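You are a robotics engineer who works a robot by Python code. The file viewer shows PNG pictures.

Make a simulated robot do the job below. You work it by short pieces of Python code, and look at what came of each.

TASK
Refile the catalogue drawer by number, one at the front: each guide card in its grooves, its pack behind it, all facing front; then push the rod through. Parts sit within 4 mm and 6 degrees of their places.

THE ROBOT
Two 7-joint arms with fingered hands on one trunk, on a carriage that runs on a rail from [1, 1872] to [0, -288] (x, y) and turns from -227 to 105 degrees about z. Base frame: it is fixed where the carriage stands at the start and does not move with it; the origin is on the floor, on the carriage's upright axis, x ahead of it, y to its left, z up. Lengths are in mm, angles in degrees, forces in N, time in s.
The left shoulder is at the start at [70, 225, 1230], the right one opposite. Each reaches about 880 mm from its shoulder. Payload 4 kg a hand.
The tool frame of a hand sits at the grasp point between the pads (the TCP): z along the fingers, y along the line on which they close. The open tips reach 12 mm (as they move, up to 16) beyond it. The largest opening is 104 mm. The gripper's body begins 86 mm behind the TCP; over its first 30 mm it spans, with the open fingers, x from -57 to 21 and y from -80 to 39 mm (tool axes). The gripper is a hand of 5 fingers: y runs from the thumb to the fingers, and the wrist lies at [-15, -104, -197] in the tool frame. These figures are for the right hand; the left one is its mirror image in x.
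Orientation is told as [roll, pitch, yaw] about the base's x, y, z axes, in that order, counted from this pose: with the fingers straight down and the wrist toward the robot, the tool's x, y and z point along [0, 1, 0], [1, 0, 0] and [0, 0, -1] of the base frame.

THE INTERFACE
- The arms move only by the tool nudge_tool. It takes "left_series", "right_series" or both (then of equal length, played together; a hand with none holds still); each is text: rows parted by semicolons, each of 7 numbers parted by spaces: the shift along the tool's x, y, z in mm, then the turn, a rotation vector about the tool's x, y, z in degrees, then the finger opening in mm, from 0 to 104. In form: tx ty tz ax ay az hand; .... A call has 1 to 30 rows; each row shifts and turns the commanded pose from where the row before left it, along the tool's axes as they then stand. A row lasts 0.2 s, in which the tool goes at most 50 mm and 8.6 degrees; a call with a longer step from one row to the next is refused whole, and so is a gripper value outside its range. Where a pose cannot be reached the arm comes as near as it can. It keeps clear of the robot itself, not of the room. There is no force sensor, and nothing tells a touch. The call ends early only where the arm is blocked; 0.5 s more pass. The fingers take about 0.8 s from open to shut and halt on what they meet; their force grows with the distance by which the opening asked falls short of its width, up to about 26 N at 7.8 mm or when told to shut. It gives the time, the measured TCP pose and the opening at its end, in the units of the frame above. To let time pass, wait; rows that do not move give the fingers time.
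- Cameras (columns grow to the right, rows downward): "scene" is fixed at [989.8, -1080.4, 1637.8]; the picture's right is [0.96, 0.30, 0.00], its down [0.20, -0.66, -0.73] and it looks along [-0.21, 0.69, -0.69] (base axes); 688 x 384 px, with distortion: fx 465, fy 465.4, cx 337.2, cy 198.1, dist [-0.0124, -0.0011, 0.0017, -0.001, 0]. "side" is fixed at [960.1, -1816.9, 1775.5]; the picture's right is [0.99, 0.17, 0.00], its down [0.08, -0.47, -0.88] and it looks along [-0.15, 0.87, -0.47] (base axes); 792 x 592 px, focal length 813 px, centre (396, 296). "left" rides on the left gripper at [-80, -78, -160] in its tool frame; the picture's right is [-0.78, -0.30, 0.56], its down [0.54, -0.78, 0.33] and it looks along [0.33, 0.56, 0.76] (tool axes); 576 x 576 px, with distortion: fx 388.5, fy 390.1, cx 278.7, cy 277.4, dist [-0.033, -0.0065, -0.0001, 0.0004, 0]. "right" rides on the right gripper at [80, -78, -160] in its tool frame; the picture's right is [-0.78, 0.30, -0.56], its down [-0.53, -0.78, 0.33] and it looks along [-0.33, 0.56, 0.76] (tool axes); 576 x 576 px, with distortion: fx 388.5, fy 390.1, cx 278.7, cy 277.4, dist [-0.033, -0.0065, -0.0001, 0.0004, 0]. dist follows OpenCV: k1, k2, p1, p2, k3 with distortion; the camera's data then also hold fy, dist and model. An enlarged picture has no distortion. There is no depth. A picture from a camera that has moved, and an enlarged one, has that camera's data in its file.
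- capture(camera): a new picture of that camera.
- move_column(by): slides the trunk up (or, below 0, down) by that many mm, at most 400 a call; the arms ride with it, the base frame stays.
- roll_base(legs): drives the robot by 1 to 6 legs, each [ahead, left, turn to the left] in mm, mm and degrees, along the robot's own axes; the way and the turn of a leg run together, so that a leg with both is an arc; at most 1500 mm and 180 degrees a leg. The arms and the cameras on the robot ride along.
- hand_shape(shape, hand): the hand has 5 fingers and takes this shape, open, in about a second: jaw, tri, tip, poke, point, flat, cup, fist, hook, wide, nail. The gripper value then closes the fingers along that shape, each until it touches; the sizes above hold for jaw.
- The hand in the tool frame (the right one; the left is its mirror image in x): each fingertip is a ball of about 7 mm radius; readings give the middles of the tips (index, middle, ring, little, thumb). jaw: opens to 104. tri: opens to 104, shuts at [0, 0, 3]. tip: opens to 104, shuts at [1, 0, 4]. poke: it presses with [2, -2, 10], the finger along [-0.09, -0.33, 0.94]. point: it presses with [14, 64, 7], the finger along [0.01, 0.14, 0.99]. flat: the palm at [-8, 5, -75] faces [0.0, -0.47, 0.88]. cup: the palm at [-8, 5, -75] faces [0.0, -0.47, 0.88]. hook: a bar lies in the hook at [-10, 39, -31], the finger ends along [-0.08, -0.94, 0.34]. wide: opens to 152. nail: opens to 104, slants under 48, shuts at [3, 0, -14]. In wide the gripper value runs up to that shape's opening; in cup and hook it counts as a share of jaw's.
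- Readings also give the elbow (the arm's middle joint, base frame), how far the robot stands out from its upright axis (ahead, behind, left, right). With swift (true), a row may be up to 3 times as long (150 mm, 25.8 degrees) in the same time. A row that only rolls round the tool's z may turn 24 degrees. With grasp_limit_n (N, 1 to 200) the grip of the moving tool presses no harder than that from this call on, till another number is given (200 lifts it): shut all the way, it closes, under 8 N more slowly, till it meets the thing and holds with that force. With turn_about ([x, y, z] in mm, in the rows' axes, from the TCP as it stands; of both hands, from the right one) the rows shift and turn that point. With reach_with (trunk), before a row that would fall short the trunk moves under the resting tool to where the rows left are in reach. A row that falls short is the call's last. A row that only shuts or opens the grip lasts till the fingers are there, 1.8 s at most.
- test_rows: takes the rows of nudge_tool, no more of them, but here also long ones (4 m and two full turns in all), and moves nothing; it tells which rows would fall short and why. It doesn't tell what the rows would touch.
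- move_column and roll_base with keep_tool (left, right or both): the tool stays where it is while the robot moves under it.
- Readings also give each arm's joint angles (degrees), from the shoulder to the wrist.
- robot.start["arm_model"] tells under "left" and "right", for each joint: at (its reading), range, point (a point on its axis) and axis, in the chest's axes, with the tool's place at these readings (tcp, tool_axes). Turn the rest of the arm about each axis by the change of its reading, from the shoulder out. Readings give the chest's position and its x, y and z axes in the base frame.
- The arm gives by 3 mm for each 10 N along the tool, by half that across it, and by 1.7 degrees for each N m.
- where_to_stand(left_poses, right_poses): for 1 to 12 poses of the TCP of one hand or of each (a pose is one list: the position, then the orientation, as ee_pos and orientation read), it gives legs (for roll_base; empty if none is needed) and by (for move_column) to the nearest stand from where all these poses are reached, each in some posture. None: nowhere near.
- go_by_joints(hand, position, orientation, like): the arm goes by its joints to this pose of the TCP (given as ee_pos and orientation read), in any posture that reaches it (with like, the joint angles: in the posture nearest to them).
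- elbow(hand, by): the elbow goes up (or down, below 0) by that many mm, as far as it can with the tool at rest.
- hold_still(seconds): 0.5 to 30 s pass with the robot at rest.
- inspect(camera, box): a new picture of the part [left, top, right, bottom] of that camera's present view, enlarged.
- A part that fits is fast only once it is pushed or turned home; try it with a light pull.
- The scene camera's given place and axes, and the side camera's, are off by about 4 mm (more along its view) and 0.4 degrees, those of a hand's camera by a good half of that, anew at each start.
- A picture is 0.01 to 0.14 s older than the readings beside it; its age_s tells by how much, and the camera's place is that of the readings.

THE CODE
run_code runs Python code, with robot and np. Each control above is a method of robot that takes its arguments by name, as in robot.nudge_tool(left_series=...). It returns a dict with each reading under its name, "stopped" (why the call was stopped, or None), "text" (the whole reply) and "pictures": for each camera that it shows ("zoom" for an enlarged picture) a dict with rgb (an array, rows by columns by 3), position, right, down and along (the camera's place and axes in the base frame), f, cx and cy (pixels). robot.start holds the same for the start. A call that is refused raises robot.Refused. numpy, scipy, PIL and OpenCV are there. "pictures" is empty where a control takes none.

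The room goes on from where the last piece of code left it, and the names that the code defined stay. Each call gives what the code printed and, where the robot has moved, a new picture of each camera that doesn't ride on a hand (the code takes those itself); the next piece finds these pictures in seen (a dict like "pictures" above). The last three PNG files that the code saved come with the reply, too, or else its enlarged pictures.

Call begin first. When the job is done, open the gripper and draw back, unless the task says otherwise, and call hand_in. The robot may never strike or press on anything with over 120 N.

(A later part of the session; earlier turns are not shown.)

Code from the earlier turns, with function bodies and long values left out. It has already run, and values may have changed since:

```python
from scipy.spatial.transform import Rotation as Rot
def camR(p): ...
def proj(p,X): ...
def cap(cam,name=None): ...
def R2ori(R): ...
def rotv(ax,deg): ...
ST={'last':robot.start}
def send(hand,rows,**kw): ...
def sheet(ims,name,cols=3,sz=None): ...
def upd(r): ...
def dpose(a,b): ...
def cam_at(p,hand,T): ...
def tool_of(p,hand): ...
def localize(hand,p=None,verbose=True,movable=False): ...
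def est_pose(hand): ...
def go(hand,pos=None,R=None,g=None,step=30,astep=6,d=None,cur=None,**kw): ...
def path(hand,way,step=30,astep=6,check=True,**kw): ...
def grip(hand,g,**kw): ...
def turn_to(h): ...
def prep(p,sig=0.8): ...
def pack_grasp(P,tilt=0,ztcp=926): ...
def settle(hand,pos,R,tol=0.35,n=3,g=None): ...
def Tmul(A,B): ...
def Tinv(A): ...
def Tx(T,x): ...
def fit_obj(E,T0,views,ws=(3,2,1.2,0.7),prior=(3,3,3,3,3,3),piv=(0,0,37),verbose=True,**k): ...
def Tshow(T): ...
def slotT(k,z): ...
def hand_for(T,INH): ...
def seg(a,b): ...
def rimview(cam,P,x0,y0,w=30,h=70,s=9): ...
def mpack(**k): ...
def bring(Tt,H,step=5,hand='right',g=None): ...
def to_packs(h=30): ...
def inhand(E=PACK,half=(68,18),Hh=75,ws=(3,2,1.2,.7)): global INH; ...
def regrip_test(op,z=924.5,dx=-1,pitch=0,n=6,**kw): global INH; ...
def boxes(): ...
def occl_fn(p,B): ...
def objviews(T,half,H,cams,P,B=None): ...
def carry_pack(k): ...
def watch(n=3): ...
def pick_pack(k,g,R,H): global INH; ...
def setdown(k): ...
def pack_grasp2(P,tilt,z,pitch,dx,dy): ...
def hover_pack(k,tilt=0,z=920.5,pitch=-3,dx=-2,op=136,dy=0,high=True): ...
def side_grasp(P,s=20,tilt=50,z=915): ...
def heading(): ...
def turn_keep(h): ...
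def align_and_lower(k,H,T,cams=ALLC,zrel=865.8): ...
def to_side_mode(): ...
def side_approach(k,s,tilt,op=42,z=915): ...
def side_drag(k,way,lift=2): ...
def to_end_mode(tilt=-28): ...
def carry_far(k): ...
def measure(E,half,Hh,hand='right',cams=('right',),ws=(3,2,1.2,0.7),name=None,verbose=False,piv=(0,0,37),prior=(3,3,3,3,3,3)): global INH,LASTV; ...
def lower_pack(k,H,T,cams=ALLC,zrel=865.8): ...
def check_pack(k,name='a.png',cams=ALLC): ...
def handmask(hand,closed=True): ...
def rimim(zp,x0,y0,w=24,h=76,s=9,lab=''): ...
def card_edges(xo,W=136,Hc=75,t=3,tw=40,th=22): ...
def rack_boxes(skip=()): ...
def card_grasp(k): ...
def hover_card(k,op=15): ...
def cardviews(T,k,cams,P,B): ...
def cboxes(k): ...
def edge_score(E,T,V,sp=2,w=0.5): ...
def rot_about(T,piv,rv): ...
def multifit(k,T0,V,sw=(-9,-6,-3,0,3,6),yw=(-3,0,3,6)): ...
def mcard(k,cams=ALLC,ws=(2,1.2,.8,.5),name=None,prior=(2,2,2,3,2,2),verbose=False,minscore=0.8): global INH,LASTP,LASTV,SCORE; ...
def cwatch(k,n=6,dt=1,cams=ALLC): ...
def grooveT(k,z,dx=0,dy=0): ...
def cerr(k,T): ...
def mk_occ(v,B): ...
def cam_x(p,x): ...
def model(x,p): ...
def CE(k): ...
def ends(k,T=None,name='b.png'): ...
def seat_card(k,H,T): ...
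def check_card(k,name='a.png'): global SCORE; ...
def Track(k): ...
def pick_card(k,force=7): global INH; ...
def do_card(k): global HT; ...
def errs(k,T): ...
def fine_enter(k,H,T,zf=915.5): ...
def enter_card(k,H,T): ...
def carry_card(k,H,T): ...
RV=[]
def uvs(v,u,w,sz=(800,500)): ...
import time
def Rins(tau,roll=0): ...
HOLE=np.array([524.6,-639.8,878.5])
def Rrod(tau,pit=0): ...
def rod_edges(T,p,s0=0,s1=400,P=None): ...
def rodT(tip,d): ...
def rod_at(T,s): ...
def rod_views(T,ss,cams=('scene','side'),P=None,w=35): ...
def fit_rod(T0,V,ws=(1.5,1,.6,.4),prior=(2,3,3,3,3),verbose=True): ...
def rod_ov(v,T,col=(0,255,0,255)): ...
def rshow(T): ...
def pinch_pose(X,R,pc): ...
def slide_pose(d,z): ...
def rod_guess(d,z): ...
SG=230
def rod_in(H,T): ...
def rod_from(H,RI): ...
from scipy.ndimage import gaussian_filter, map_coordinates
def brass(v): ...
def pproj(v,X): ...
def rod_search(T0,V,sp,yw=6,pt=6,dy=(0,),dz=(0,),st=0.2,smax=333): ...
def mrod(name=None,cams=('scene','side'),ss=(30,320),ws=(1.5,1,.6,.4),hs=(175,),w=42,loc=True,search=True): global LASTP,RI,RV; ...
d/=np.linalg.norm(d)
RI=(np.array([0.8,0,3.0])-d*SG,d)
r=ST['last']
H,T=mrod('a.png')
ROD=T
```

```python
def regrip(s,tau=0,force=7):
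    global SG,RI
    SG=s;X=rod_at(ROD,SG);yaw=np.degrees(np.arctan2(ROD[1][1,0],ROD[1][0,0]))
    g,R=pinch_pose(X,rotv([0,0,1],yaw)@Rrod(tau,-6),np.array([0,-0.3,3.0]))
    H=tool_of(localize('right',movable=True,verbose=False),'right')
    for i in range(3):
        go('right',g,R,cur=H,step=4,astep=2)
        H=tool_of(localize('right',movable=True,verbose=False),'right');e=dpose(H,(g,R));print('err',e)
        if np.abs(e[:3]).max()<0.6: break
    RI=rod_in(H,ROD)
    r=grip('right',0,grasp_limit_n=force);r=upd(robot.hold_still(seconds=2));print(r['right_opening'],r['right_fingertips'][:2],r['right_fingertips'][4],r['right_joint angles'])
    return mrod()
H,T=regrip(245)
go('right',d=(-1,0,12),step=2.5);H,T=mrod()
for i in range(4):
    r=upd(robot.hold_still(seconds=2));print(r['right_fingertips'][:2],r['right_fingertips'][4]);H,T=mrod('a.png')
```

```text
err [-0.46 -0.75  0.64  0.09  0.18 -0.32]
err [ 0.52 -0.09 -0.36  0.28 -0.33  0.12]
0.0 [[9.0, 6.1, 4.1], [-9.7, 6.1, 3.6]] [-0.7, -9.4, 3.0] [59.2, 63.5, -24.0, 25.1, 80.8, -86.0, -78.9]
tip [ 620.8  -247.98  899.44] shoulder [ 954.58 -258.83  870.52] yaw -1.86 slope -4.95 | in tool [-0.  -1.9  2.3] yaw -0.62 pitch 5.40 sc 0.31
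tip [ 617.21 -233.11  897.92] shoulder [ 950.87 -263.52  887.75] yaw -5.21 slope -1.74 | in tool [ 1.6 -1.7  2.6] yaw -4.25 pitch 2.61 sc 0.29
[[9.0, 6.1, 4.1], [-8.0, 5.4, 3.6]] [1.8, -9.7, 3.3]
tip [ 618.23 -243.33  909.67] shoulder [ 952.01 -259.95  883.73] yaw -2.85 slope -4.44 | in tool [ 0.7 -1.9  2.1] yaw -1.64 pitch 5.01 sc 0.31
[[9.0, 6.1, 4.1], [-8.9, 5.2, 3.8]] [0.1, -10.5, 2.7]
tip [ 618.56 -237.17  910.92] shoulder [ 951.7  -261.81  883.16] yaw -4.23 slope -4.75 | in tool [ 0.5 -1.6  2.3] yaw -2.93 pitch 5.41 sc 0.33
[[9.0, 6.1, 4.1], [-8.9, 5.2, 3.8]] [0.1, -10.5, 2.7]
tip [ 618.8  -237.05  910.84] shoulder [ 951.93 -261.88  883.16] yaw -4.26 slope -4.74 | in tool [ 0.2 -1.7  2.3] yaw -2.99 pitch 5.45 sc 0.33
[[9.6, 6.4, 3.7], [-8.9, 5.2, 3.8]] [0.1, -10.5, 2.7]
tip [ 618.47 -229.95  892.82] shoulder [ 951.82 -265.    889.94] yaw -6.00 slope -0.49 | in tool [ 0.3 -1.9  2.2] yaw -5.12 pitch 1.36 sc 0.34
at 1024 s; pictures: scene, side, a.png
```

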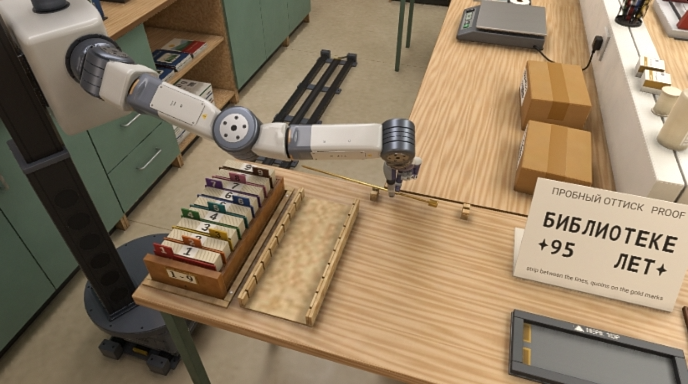

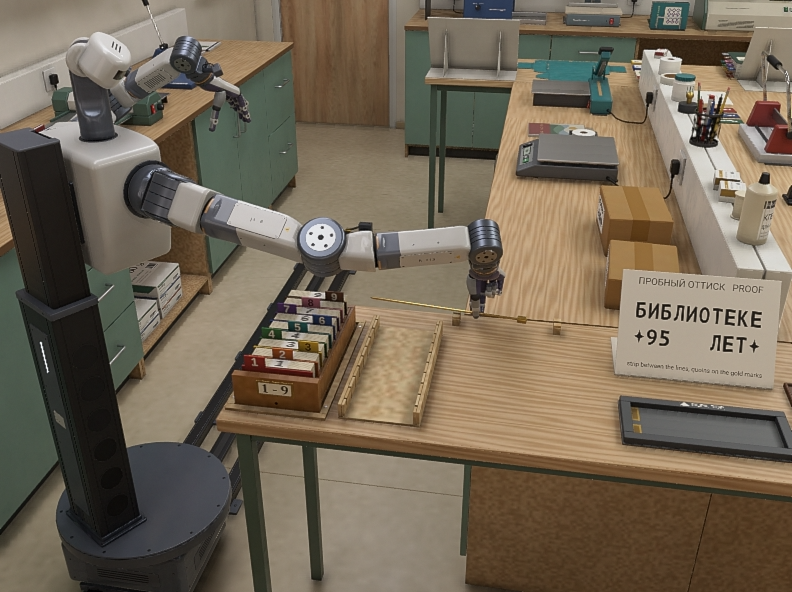

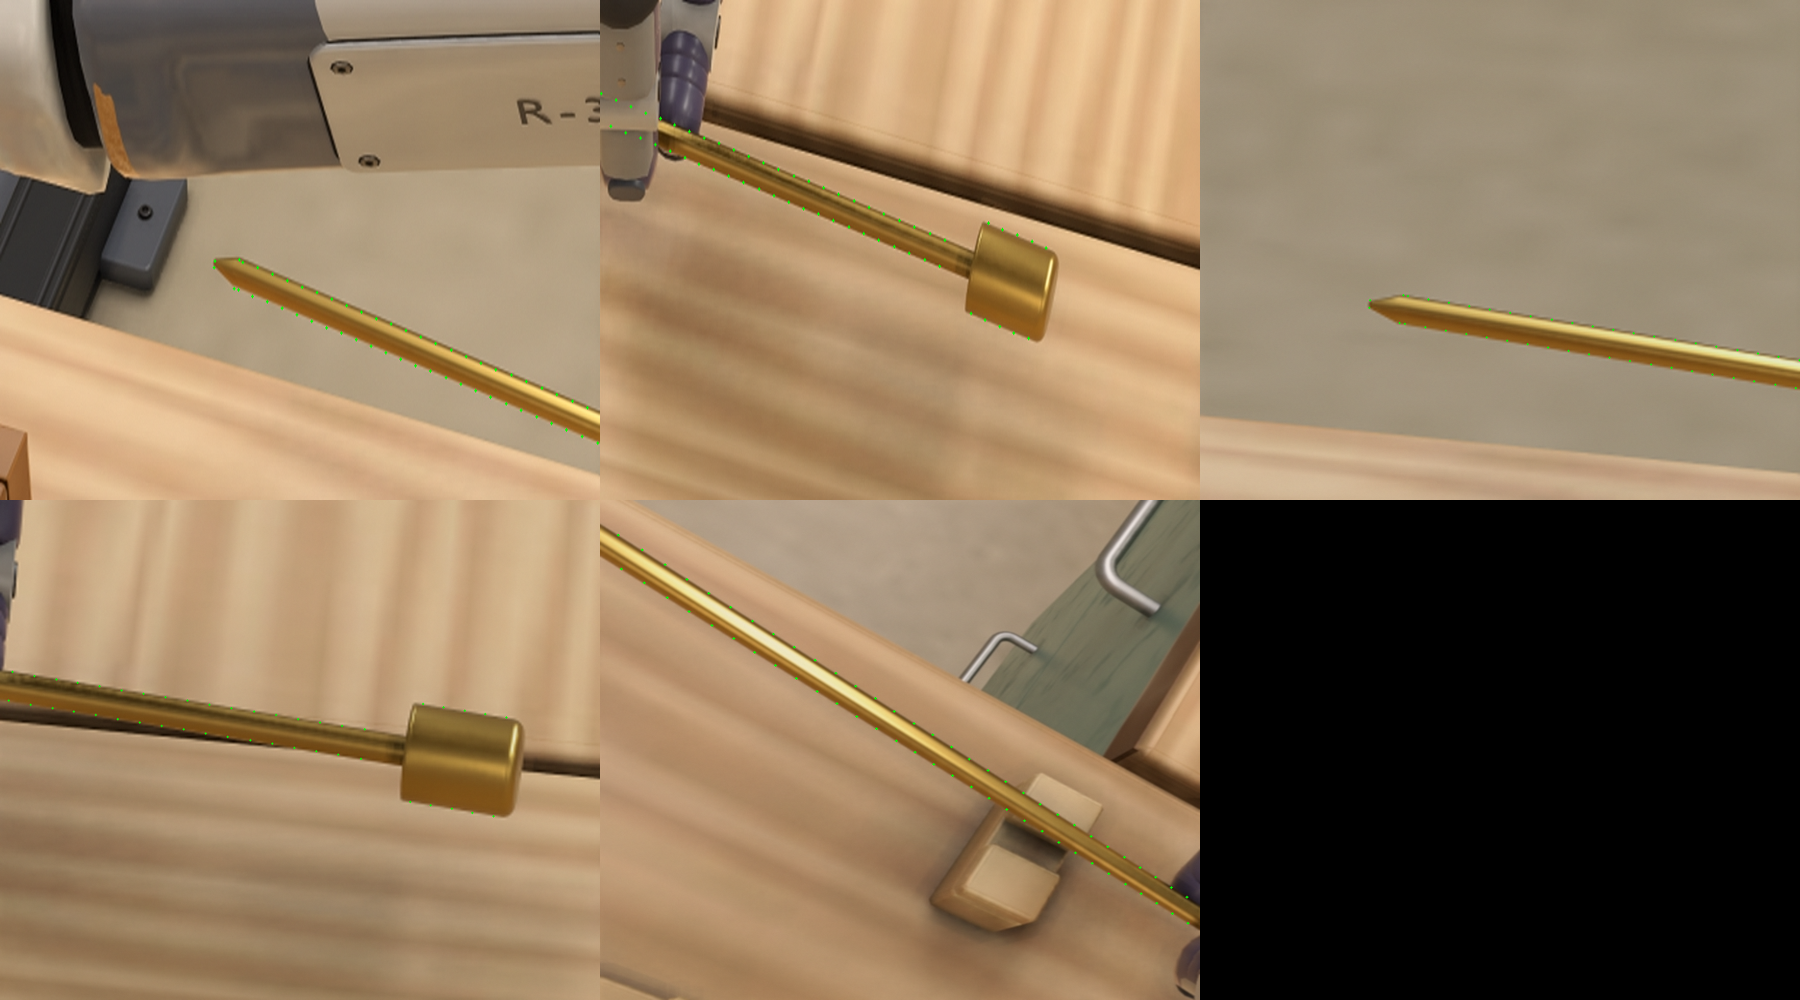

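```python
import io,contextlib
def rwatch(n,dt=0.5,**k):
    out=[]
    for i in range(n):
        r=upd(robot.hold_still(seconds=dt))
        with contextlib.redirect_stdout(io.StringIO()): H,T=mrod(loc=False,**k)
        c=RI[0]+RI[1]*SG;out.append((np.degrees(np.arcsin(RI[1][1])),np.degrees(np.arcsin(RI[1][2]))))
        print(r['time_s'],'yaw %.2f pitch %.2f'%out[-1],c.round(1),r['right_opening'],r['right_fingertips'][:2],r['right_fingertips'][4])
    return H,T
t0=time.time();H,T=rwatch(20);print(time.time()-t0)
```

```text
1024.8 yaw -5.37 pitch 1.94 [ 1.9 -1.2  3.2] 1.3 [[9.6, 6.4, 3.7], [-8.9, 5.2, 3.8]] [0.1, -10.5, 2.7]
1025.3 yaw -4.67 pitch 2.77 [ 1.  -0.8  3.6] 1.3 [[9.6, 6.4, 3.7], [-8.9, 5.2, 3.8]] [0.1, -10.5, 2.7]
1025.8 yaw -4.96 pitch 2.81 [ 1.3 -1.   3.3] 1.3 [[9.6, 6.4, 3.7], [-8.9, 5.2, 3.8]] [0.1, -10.5, 2.7]
1026.3 yaw -5.02 pitch 2.75 [ 1.4 -1.1  3.2] 1.3 [[9.6, 6.4, 3.7], [-8.9, 5.2, 3.8]] [0.1, -10.5, 2.7]
1026.8 yaw -5.01 pitch 2.72 [ 1.6 -1.2  3.2] 1.3 [[9.6, 6.4, 3.7], [-8.9, 5.2, 3.8]] [0.1, -10.5, 2.7]
1027.3 yaw -5.02 pitch 2.67 [ 1.5 -1.1  3.3] 1.3 [[9.6, 6.4, 3.7], [-8.9, 5.2, 3.8]] [0.1, -10.5, 2.7]
1027.8 yaw -5.02 pitch 2.67 [ 1.4 -1.1  3.2] 1.3 [[9.6, 6.4, 3.7], [-8.9, 5.2, 3.8]] [0.1, -10.5, 2.7]
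1028.3 yaw -5.02 pitch 2.68 [ 1.6 -1.1  3.3] 1.3 [[9.6, 6.4, 3.7], [-8.9, 5.2, 3.8]] [0.1, -10.5, 2.7]
1028.8 yaw -2.79 pitch 3.56 [-0.8 -1.7  3.3] 0.8 [[8.6, 6.2, 3.6], [-8.9, 5.1, 3.9]] [0.1, -10.5, 2.7]
1029.4 yaw -1.60 pitch 4.23 [ 1.4 -0.9  3.9] 0.7 [[8.6, 6.2, 3.6], [-8.9, 5.1, 3.9]] [-0.7, -10.2, 2.9]
1029.9 yaw -1.68 pitch 4.72 [ 1.1 -1.4  3.4] 0.7 [[8.6, 6.2, 3.6], [-8.9, 5.1, 3.9]] [-0.7, -10.2, 2.9]
1030.4 yaw -1.83 pitch 4.93 [ 1.5 -1.2  3.5] 0.1 [[8.6, 6.2, 3.6], [-7.6, 5.5, 3.8]] [0.3, -10.1, 3.0]
1030.9 yaw -2.71 pitch 3.48 [ 1.3 -1.4  3.5] 0.1 [[8.6, 6.2, 3.6], [-8.5, 5.2, 3.6]] [0.3, -10.1, 3.0]
1031.4 yaw -2.49 pitch 3.01 [ 1.2 -1.2  3.8] 0.1 [[8.6, 6.2, 3.6], [-8.5, 5.2, 3.6]] [0.3, -10.1, 3.0]
1031.9 yaw -2.65 pitch 2.51 [ 0.9 -1.4  3.7] 0.1 [[8.6, 6.2, 3.6], [-8.5, 5.2, 3.6]] [0.3, -10.1, 3.0]
1032.4 yaw -3.75 pitch 2.27 [-0.1 -0.3  4.4] 0.1 [[8.6, 6.2, 3.6], [-8.5, 5.2, 3.6]] [1.3, -9.9, 2.7]
1032.9 yaw -7.00 pitch 1.87 [ 1.4 -1.7  3.9] 0.1 [[8.2, 7.1, 3.9], [-7.8, 4.3, 4.3]] [1.3, -9.9, 2.7]
1033.4 yaw -7.44 pitch 1.30 [ 2.3 -1.9  3.6] 0.1 [[8.2, 7.1, 3.9], [-7.8, 4.3, 4.3]] [1.3, -9.9, 2.7]
1034.0 yaw -6.32 pitch 0.47 [ 2.1 -2.   3.5] 0.1 [[9.4, 5.6, 4.4], [-8.5, 4.9, 3.6]] [-0.2, -9.5, 3.1]
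1034.5 yaw -5.81 pitch 0.73 [ 1.5 -1.6  3.8] 0.1 [[9.4, 5.6, 4.4], [-8.5, 4.9, 3.6]] [-0.2, -9.5, 3.1]
158.95562529563904
at 1034 s; pictures: scene, side, 2720_zoom.png, 2721_zoom.png, 2722_zoom.png
```

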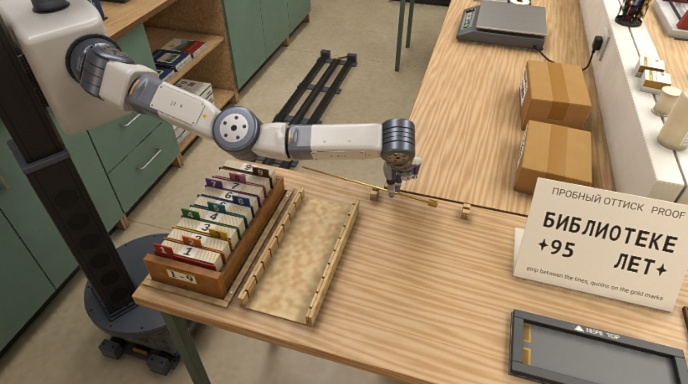

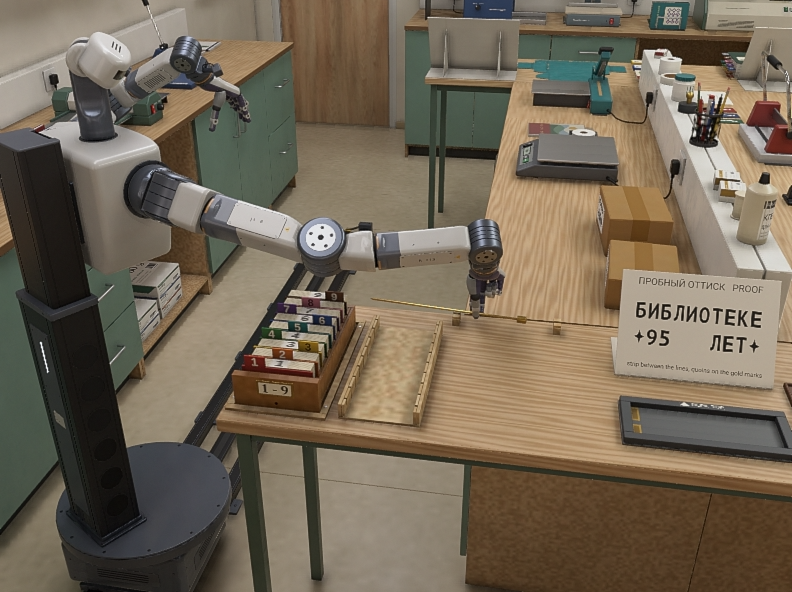

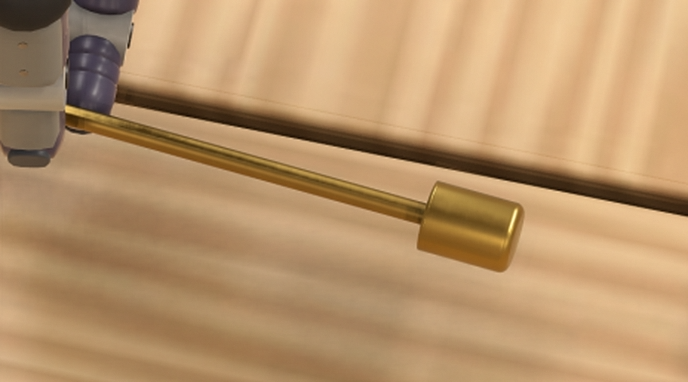

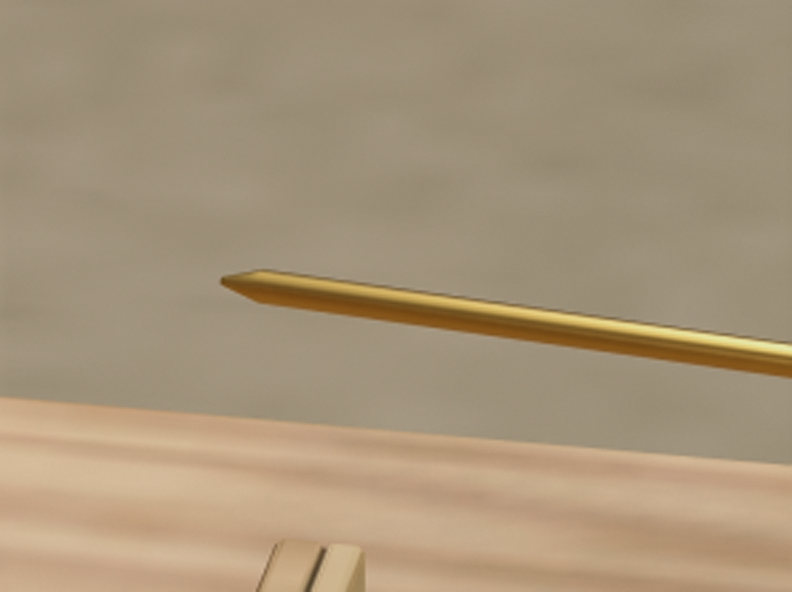

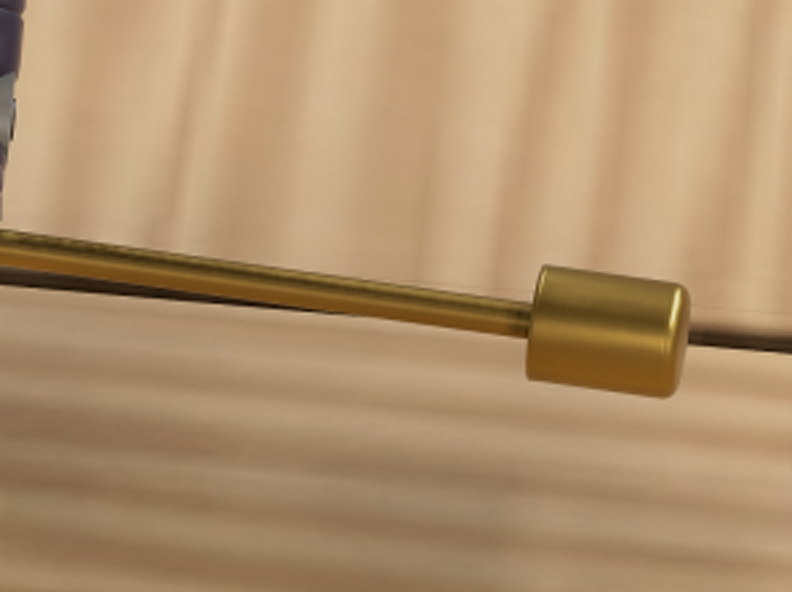

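```python
def rodpix():
    p=cap('right');a=p['rgb'].astype(float);s=a.sum(2)+30;b=gaussian_filter((a[...,1]-a[...,2])/s+(a[...,1]-0.75*a[...,0])/s,1.0)
    pc=cam_at(p,'right',est_pose('right'));T=rod_from(tool_of(pc,'right'),RI);uv=proj(pc,rod_at(T,SG-90))[0];u=int(uv[0]);v0=int(uv[1]);lo=max(0,v0-45)
    col=b[lo:v0+45,u-2:u+3].mean(1);col=np.clip(col-np.median(col)-0.04,0,None);return lo+(col*np.arange(len(col))).sum()/max(col.sum(),1e-6)
def qwatch(n,dt=0.5):
    out=[]
    for i in range(n):
        r=upd(robot.hold_still(seconds=dt));out.append(rodpix())
    print(np.round(out,1).tolist(),r['right_opening'],r['right_fingertips'][:2],r['right_fingertips'][4],r['time_s'])
t0=time.time()
qwatch(6)
grip('right',0,grasp_limit_n=5);qwatch(20)
H,T=mrod()
print(time.time()-t0)
```

```text
[230.6, 230.5, 240.0, 239.3, 239.2, 239.6] 0.1 [[9.4, 5.6, 4.4], [-8.5, 4.9, 3.6]] [-0.2, -9.5, 3.1] 1037.5
[244.4, 255.0, 253.8, 253.5, 253.4, 253.0, 245.2, 244.5, 244.7, 246.9, 247.1, 247.2, 247.4, 247.2, 247.2, 247.2, 247.2, 247.1, 247.2, 247.1] 0.1 [[9.4, 5.6, 4.4], [-8.6, 5.7, 5.2]] [-0.1, -10.2, 3.1] 1048.4
tip [ 617.2  -246.77  892.33] shoulder [ 952.14 -259.85  889.45] yaw -2.24 slope -0.49 | in tool [ 0.8 -2.3  2.7] yaw -1.43 pitch 0.99 sc 0.32
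44.83997678756714
at 1048 s; pictures: scene, side, 2780_zoom.png, 2781_zoom.png, 2782_zoom.png
```

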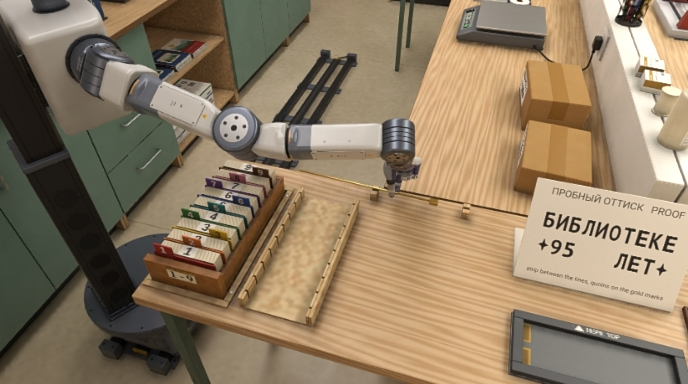

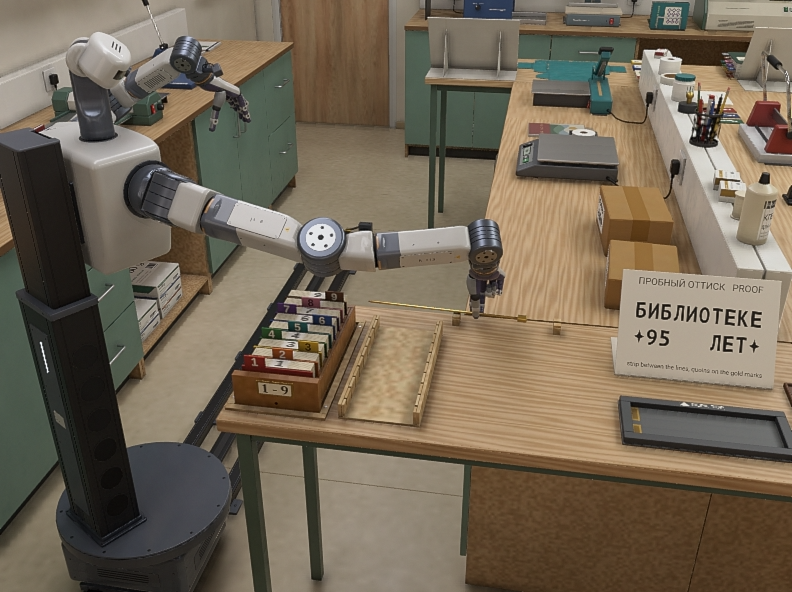

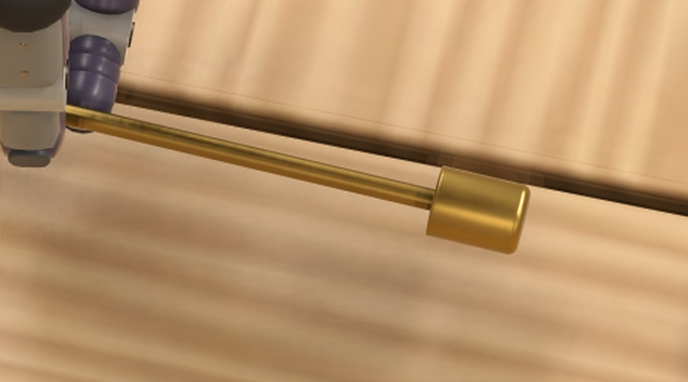

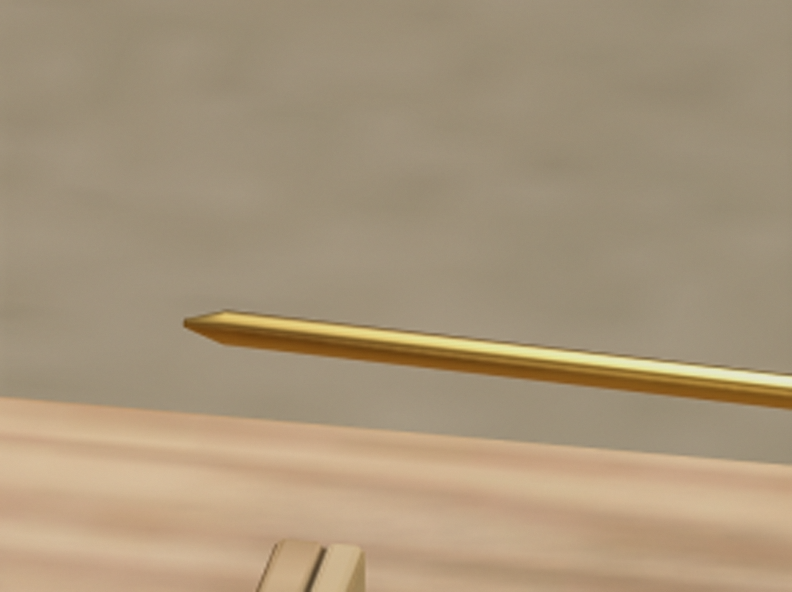

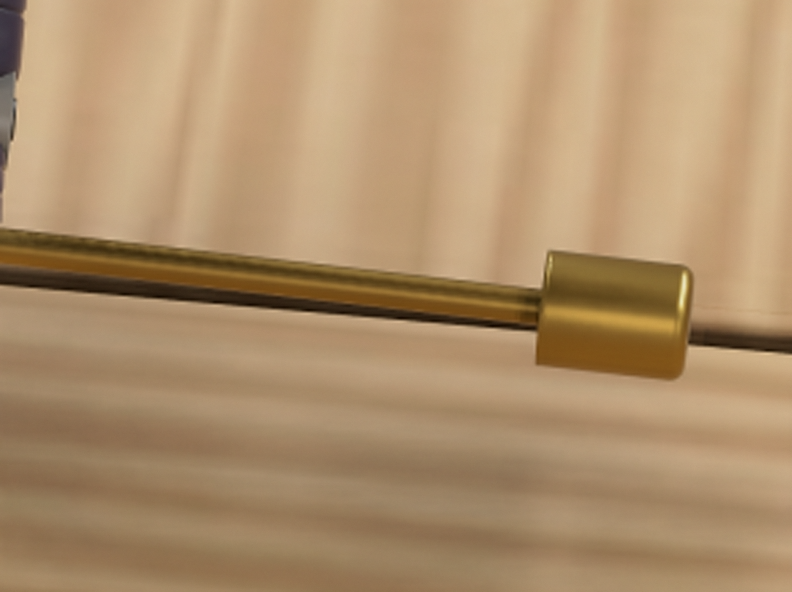

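```python
qwatch(14,1.0)
H,T=mrod()
go('right',d=(-2,0,10),step=2.5);qwatch(8,1.0)
H,T=mrod('a.png')
```

```text
[242.6, 242.7, 242.6, 234.9, 241.4, 242.6, 242.3, 242.1, 242.3, 242.1, 242.2, 240.5, 240.1, 240.2] 0.1 [[9.1, 5.9, 3.4], [-9.0, 4.7, 4.0]] [0.3, -9.8, 3.0] 1062.4
tip [ 617.66 -243.74  891.44] shoulder [ 952.41 -261.13  889.74] yaw -2.97 slope -0.29 | in tool [ 0.5 -2.5  2.6] yaw -2.19 pitch 0.89 sc 0.35
[239.8, 239.7, 239.8, 239.7, 239.8, 239.7, 239.7, 239.7] 0.1 [[9.1, 5.9, 3.4], [-9.0, 4.7, 4.0]] [0.3, -9.8, 3.0] 1071.9
tip [ 615.48 -241.89  900.74] shoulder [ 950.18 -260.18  899.86] yaw -3.13 slope -0.15 | in tool [ 1.1 -2.1  3. ] yaw -2.35 pitch 0.79 sc 0.35
at 1072 s; pictures: scene, side, a.png
```

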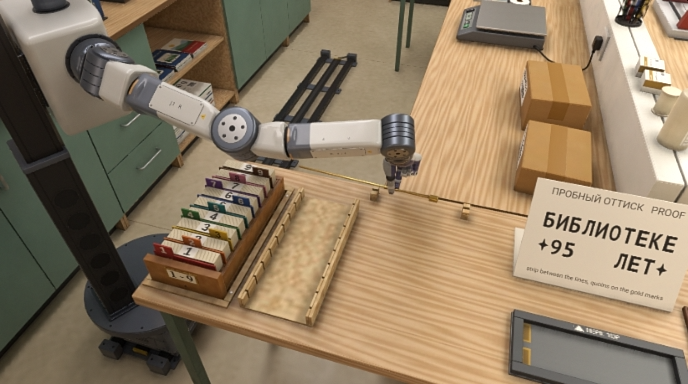

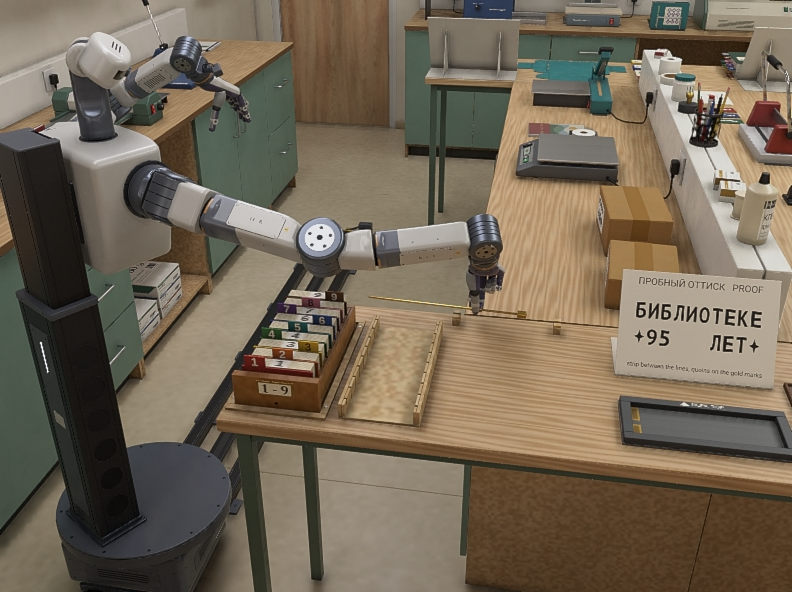

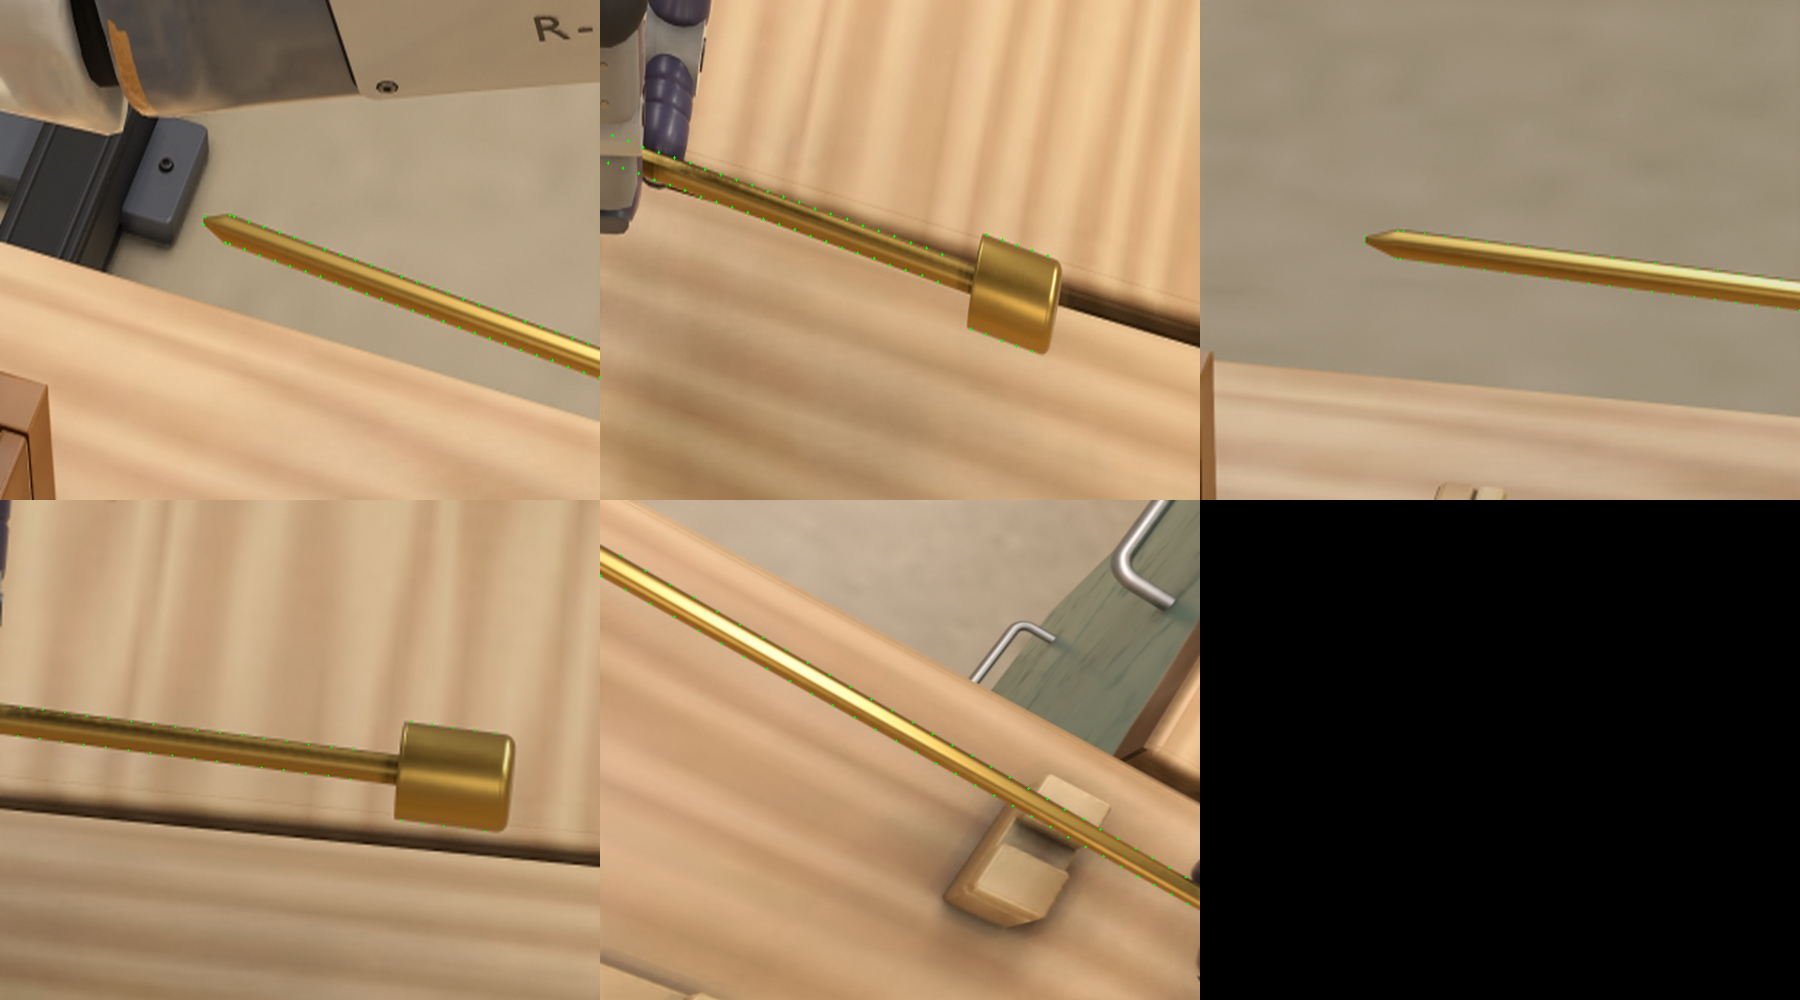

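```python
def Rc(yaw): return rotv([0,0,1],yaw-90)@Rrod(0,-6)
path('right',[((856,-256,915),Rc(89),0,4),((835,-270,975),Rc(84),0,8),((800,-330,1005),Rc(70),0,8)],astep=1.5)
r=ST['last'];print(r['right_joint angles'],r['right_elbow'])
H,T=mrod('a.png',ss=(30,320))
qwatch(3,1.0)
```

```text
[30.9, 105.4, -40.2, 69.7, 127.3, -64.8, -47.3] [494.6, -546.0, 1224.6]
tip [ 569.58 -238.78 1000.09] shoulder [ 880.11 -364.94 1003.31] yaw -22.11 slope 0.55 | in tool [ 2.2 -1.8  2.9] yaw -2.17 pitch -0.33 sc 0.36
[239.8, 239.5, 239.4] 0.1 [[9.1, 5.9, 3.4], [-9.0, 4.7, 4.0]] [0.3, -9.8, 3.0] 1080.0
at 1080 s; pictures: scene, side, a.png
```

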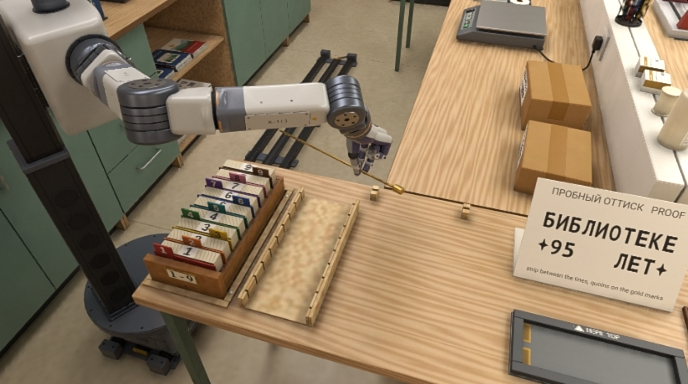

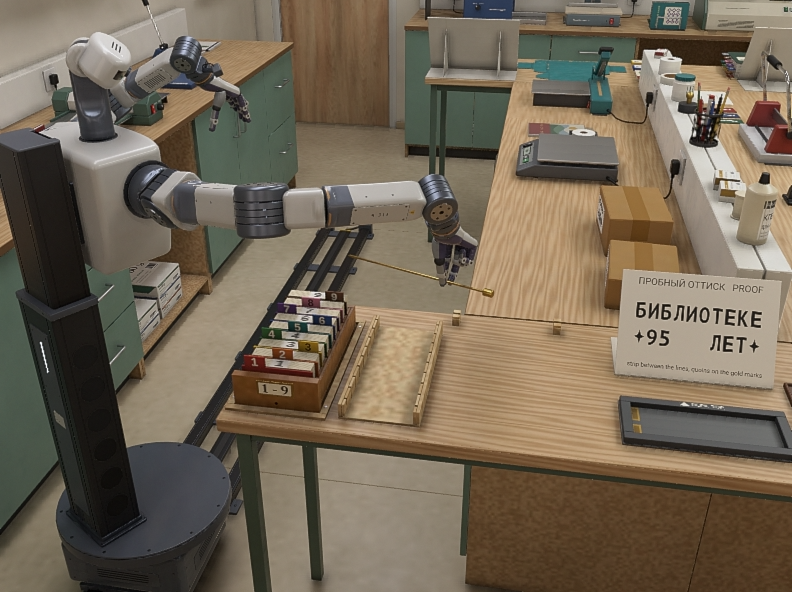

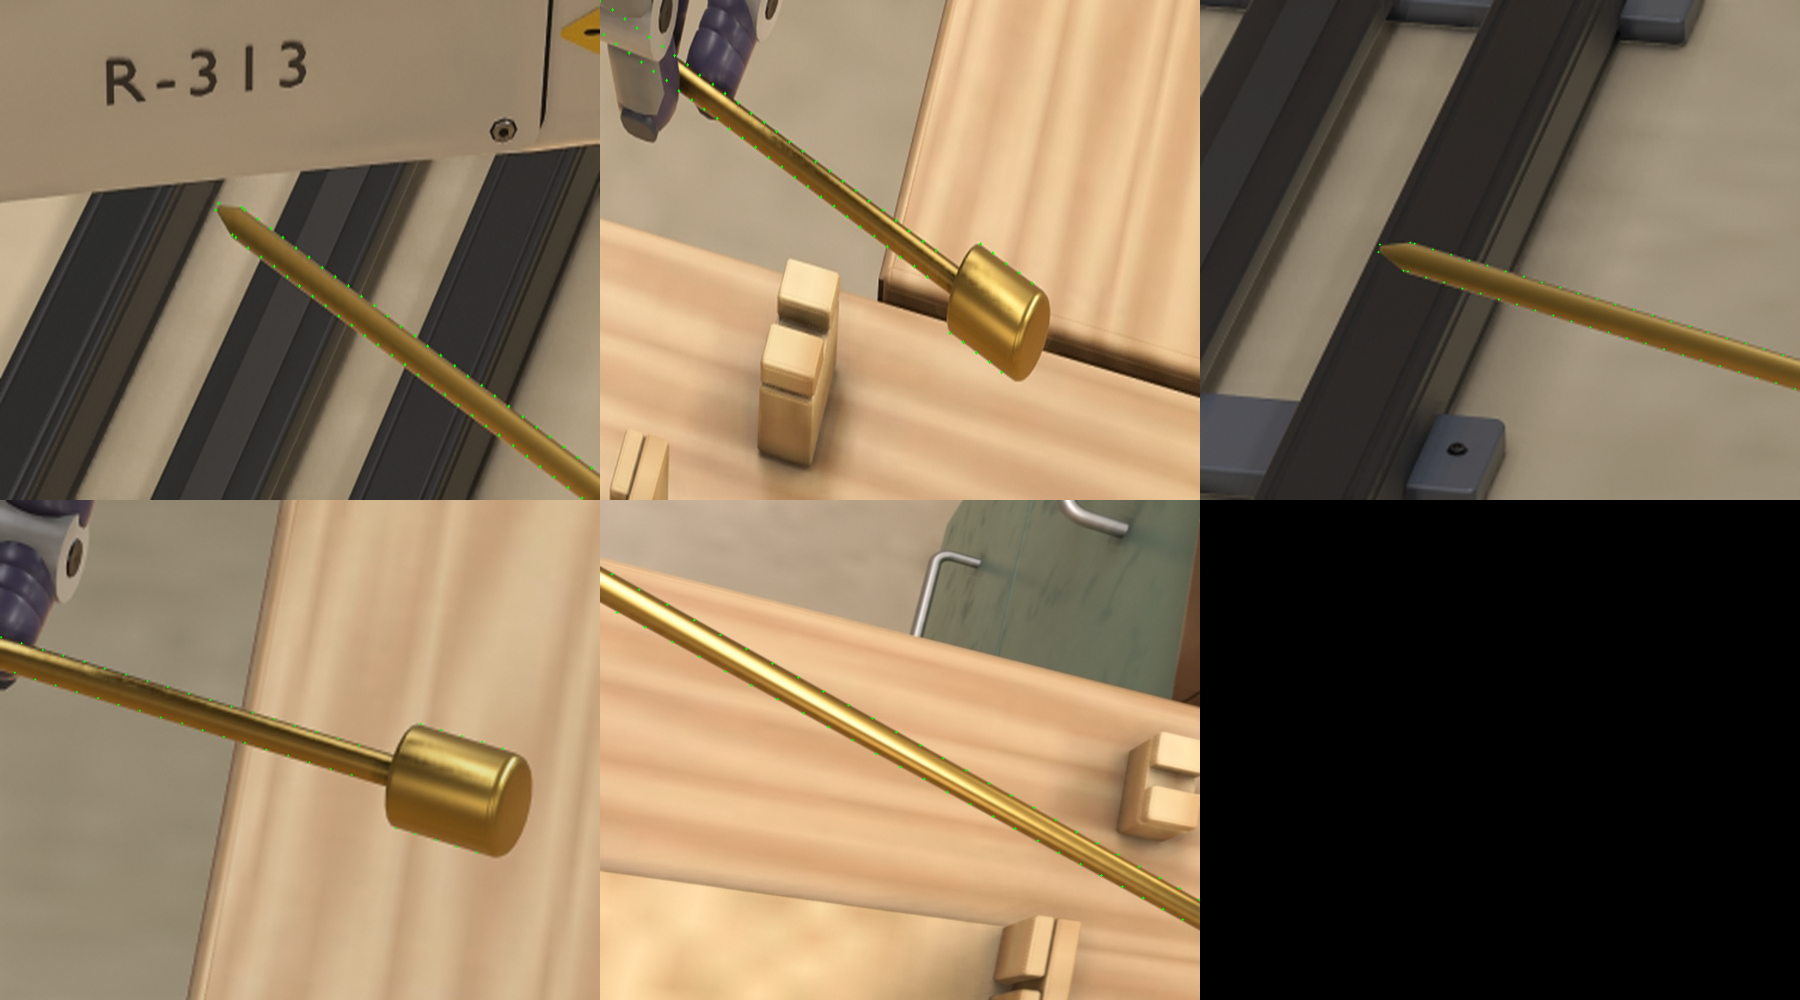

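```python
turn_to(40)
H,T=mrod(ss=(40,320));r=ST['last'];print(r['right_ee_pos'],r['right_joint angles'],r['right_elbow'])
qwatch(3,1.0)
```

```text
tip [ 558.84 -418.62  999.46] shoulder [ 815.93 -633.66 1003.69] yaw -39.91 slope 0.72 | in tool [-0.4 -1.   4.1] yaw -1.98 pitch -0.46 sc 0.24
[746.3, -574.2, 1007.1] [30.8, 105.3, -40.1, 69.5, 127.2, -64.9, -47.3] [390.2, -688.4, 1224.6]
[243.6, 243.5, 243.6] 0.1 [[9.1, 5.9, 3.4], [-9.0, 4.7, 4.0]] [0.3, -9.8, 3.0] 1084.6
at 1085 s; pictures: scene, side, 2861_zoom.png, 2862_zoom.png, 2863_zoom.png
```

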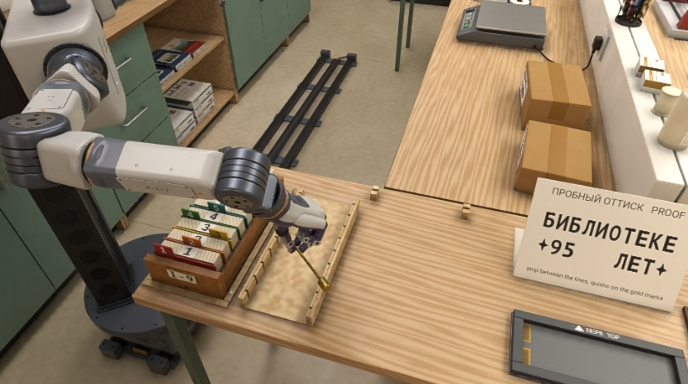

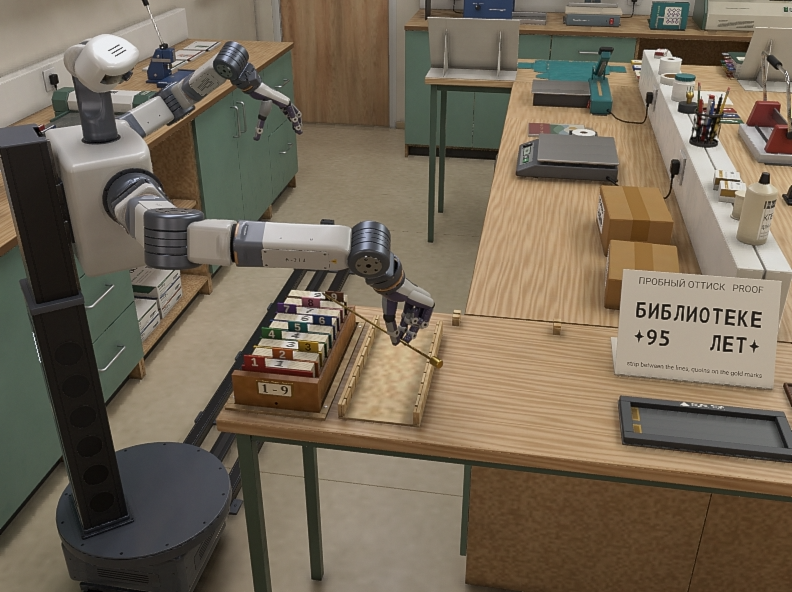

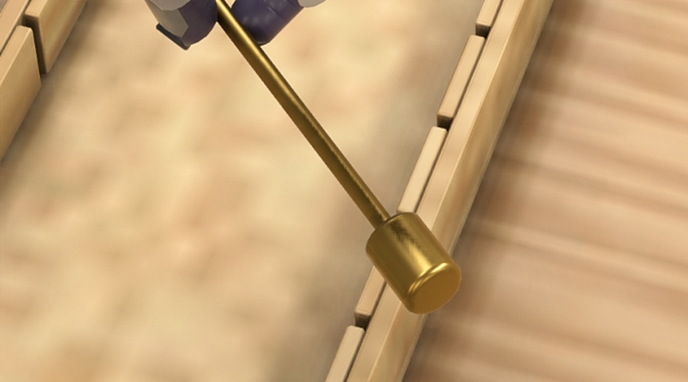

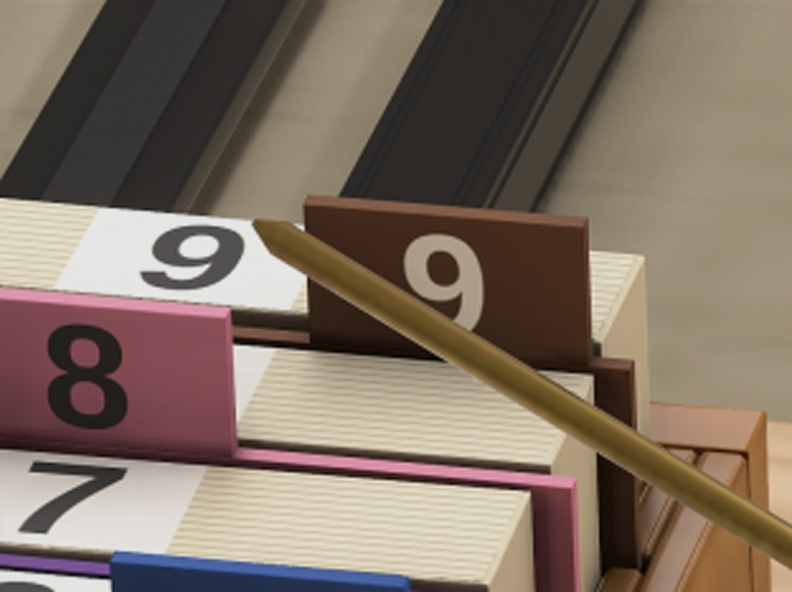

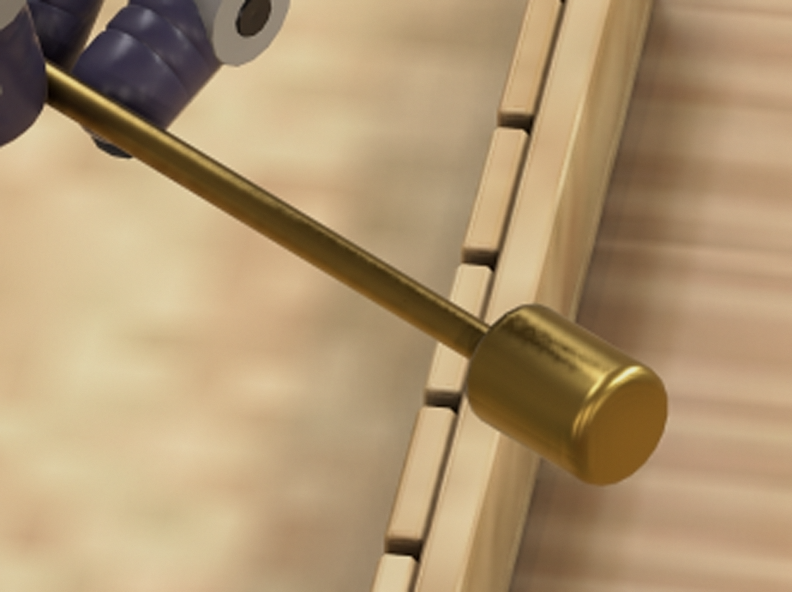

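```python
turn_to(10)
p,R=est_pose('right');print(p,R2ori(R))
def hand_for_rod(tip,d,Rnom):
    # hand pose near Rnom that puts the held rod on the line (tip,d); d points from the tip to the knob
    d=np.array(d,float);d/=np.linalg.norm(d);a=Rnom@RI[1];v=np.cross(a,d);Q=Rot.from_rotvec(v/max(np.linalg.norm(v),1e-9)*np.arcsin(np.linalg.norm(v))).as_matrix();R=Q@Rnom
    return np.array(tip,float)-R@RI[0],R
g,R=hand_for_rod(HOLE+[0,-32,120],(0,-1,0),Rc(0));print(g,R2ori(R))
path('right',[(g,R,0,8)],astep=1.5)
r=ST['last'];print(r['right_joint angles'],r['right_elbow'])
H,T=mrod('a.png',ss=(30,140),w=35)
```

```text
[ 506.33 -908.54 1005.34] [-0.04  6.39 22.18]
[ 526.03 -916.42 1002.49] [0.67 5.99 1.99]
[25.2, 107.1, -37.9, 72.7, 120.8, -55.2, -23.4] [145.7, -824.6, 1233.5]
tip [ 522.63 -670.9   994.18] shoulder [  524.46 -1006.06   999.1 ] yaw -89.69 slope 0.84 | in tool [ 0.5 -0.9  4.8] yaw -1.79 pitch -1.37 sc 0.35
at 1090 s; pictures: scene, side, a.png
```

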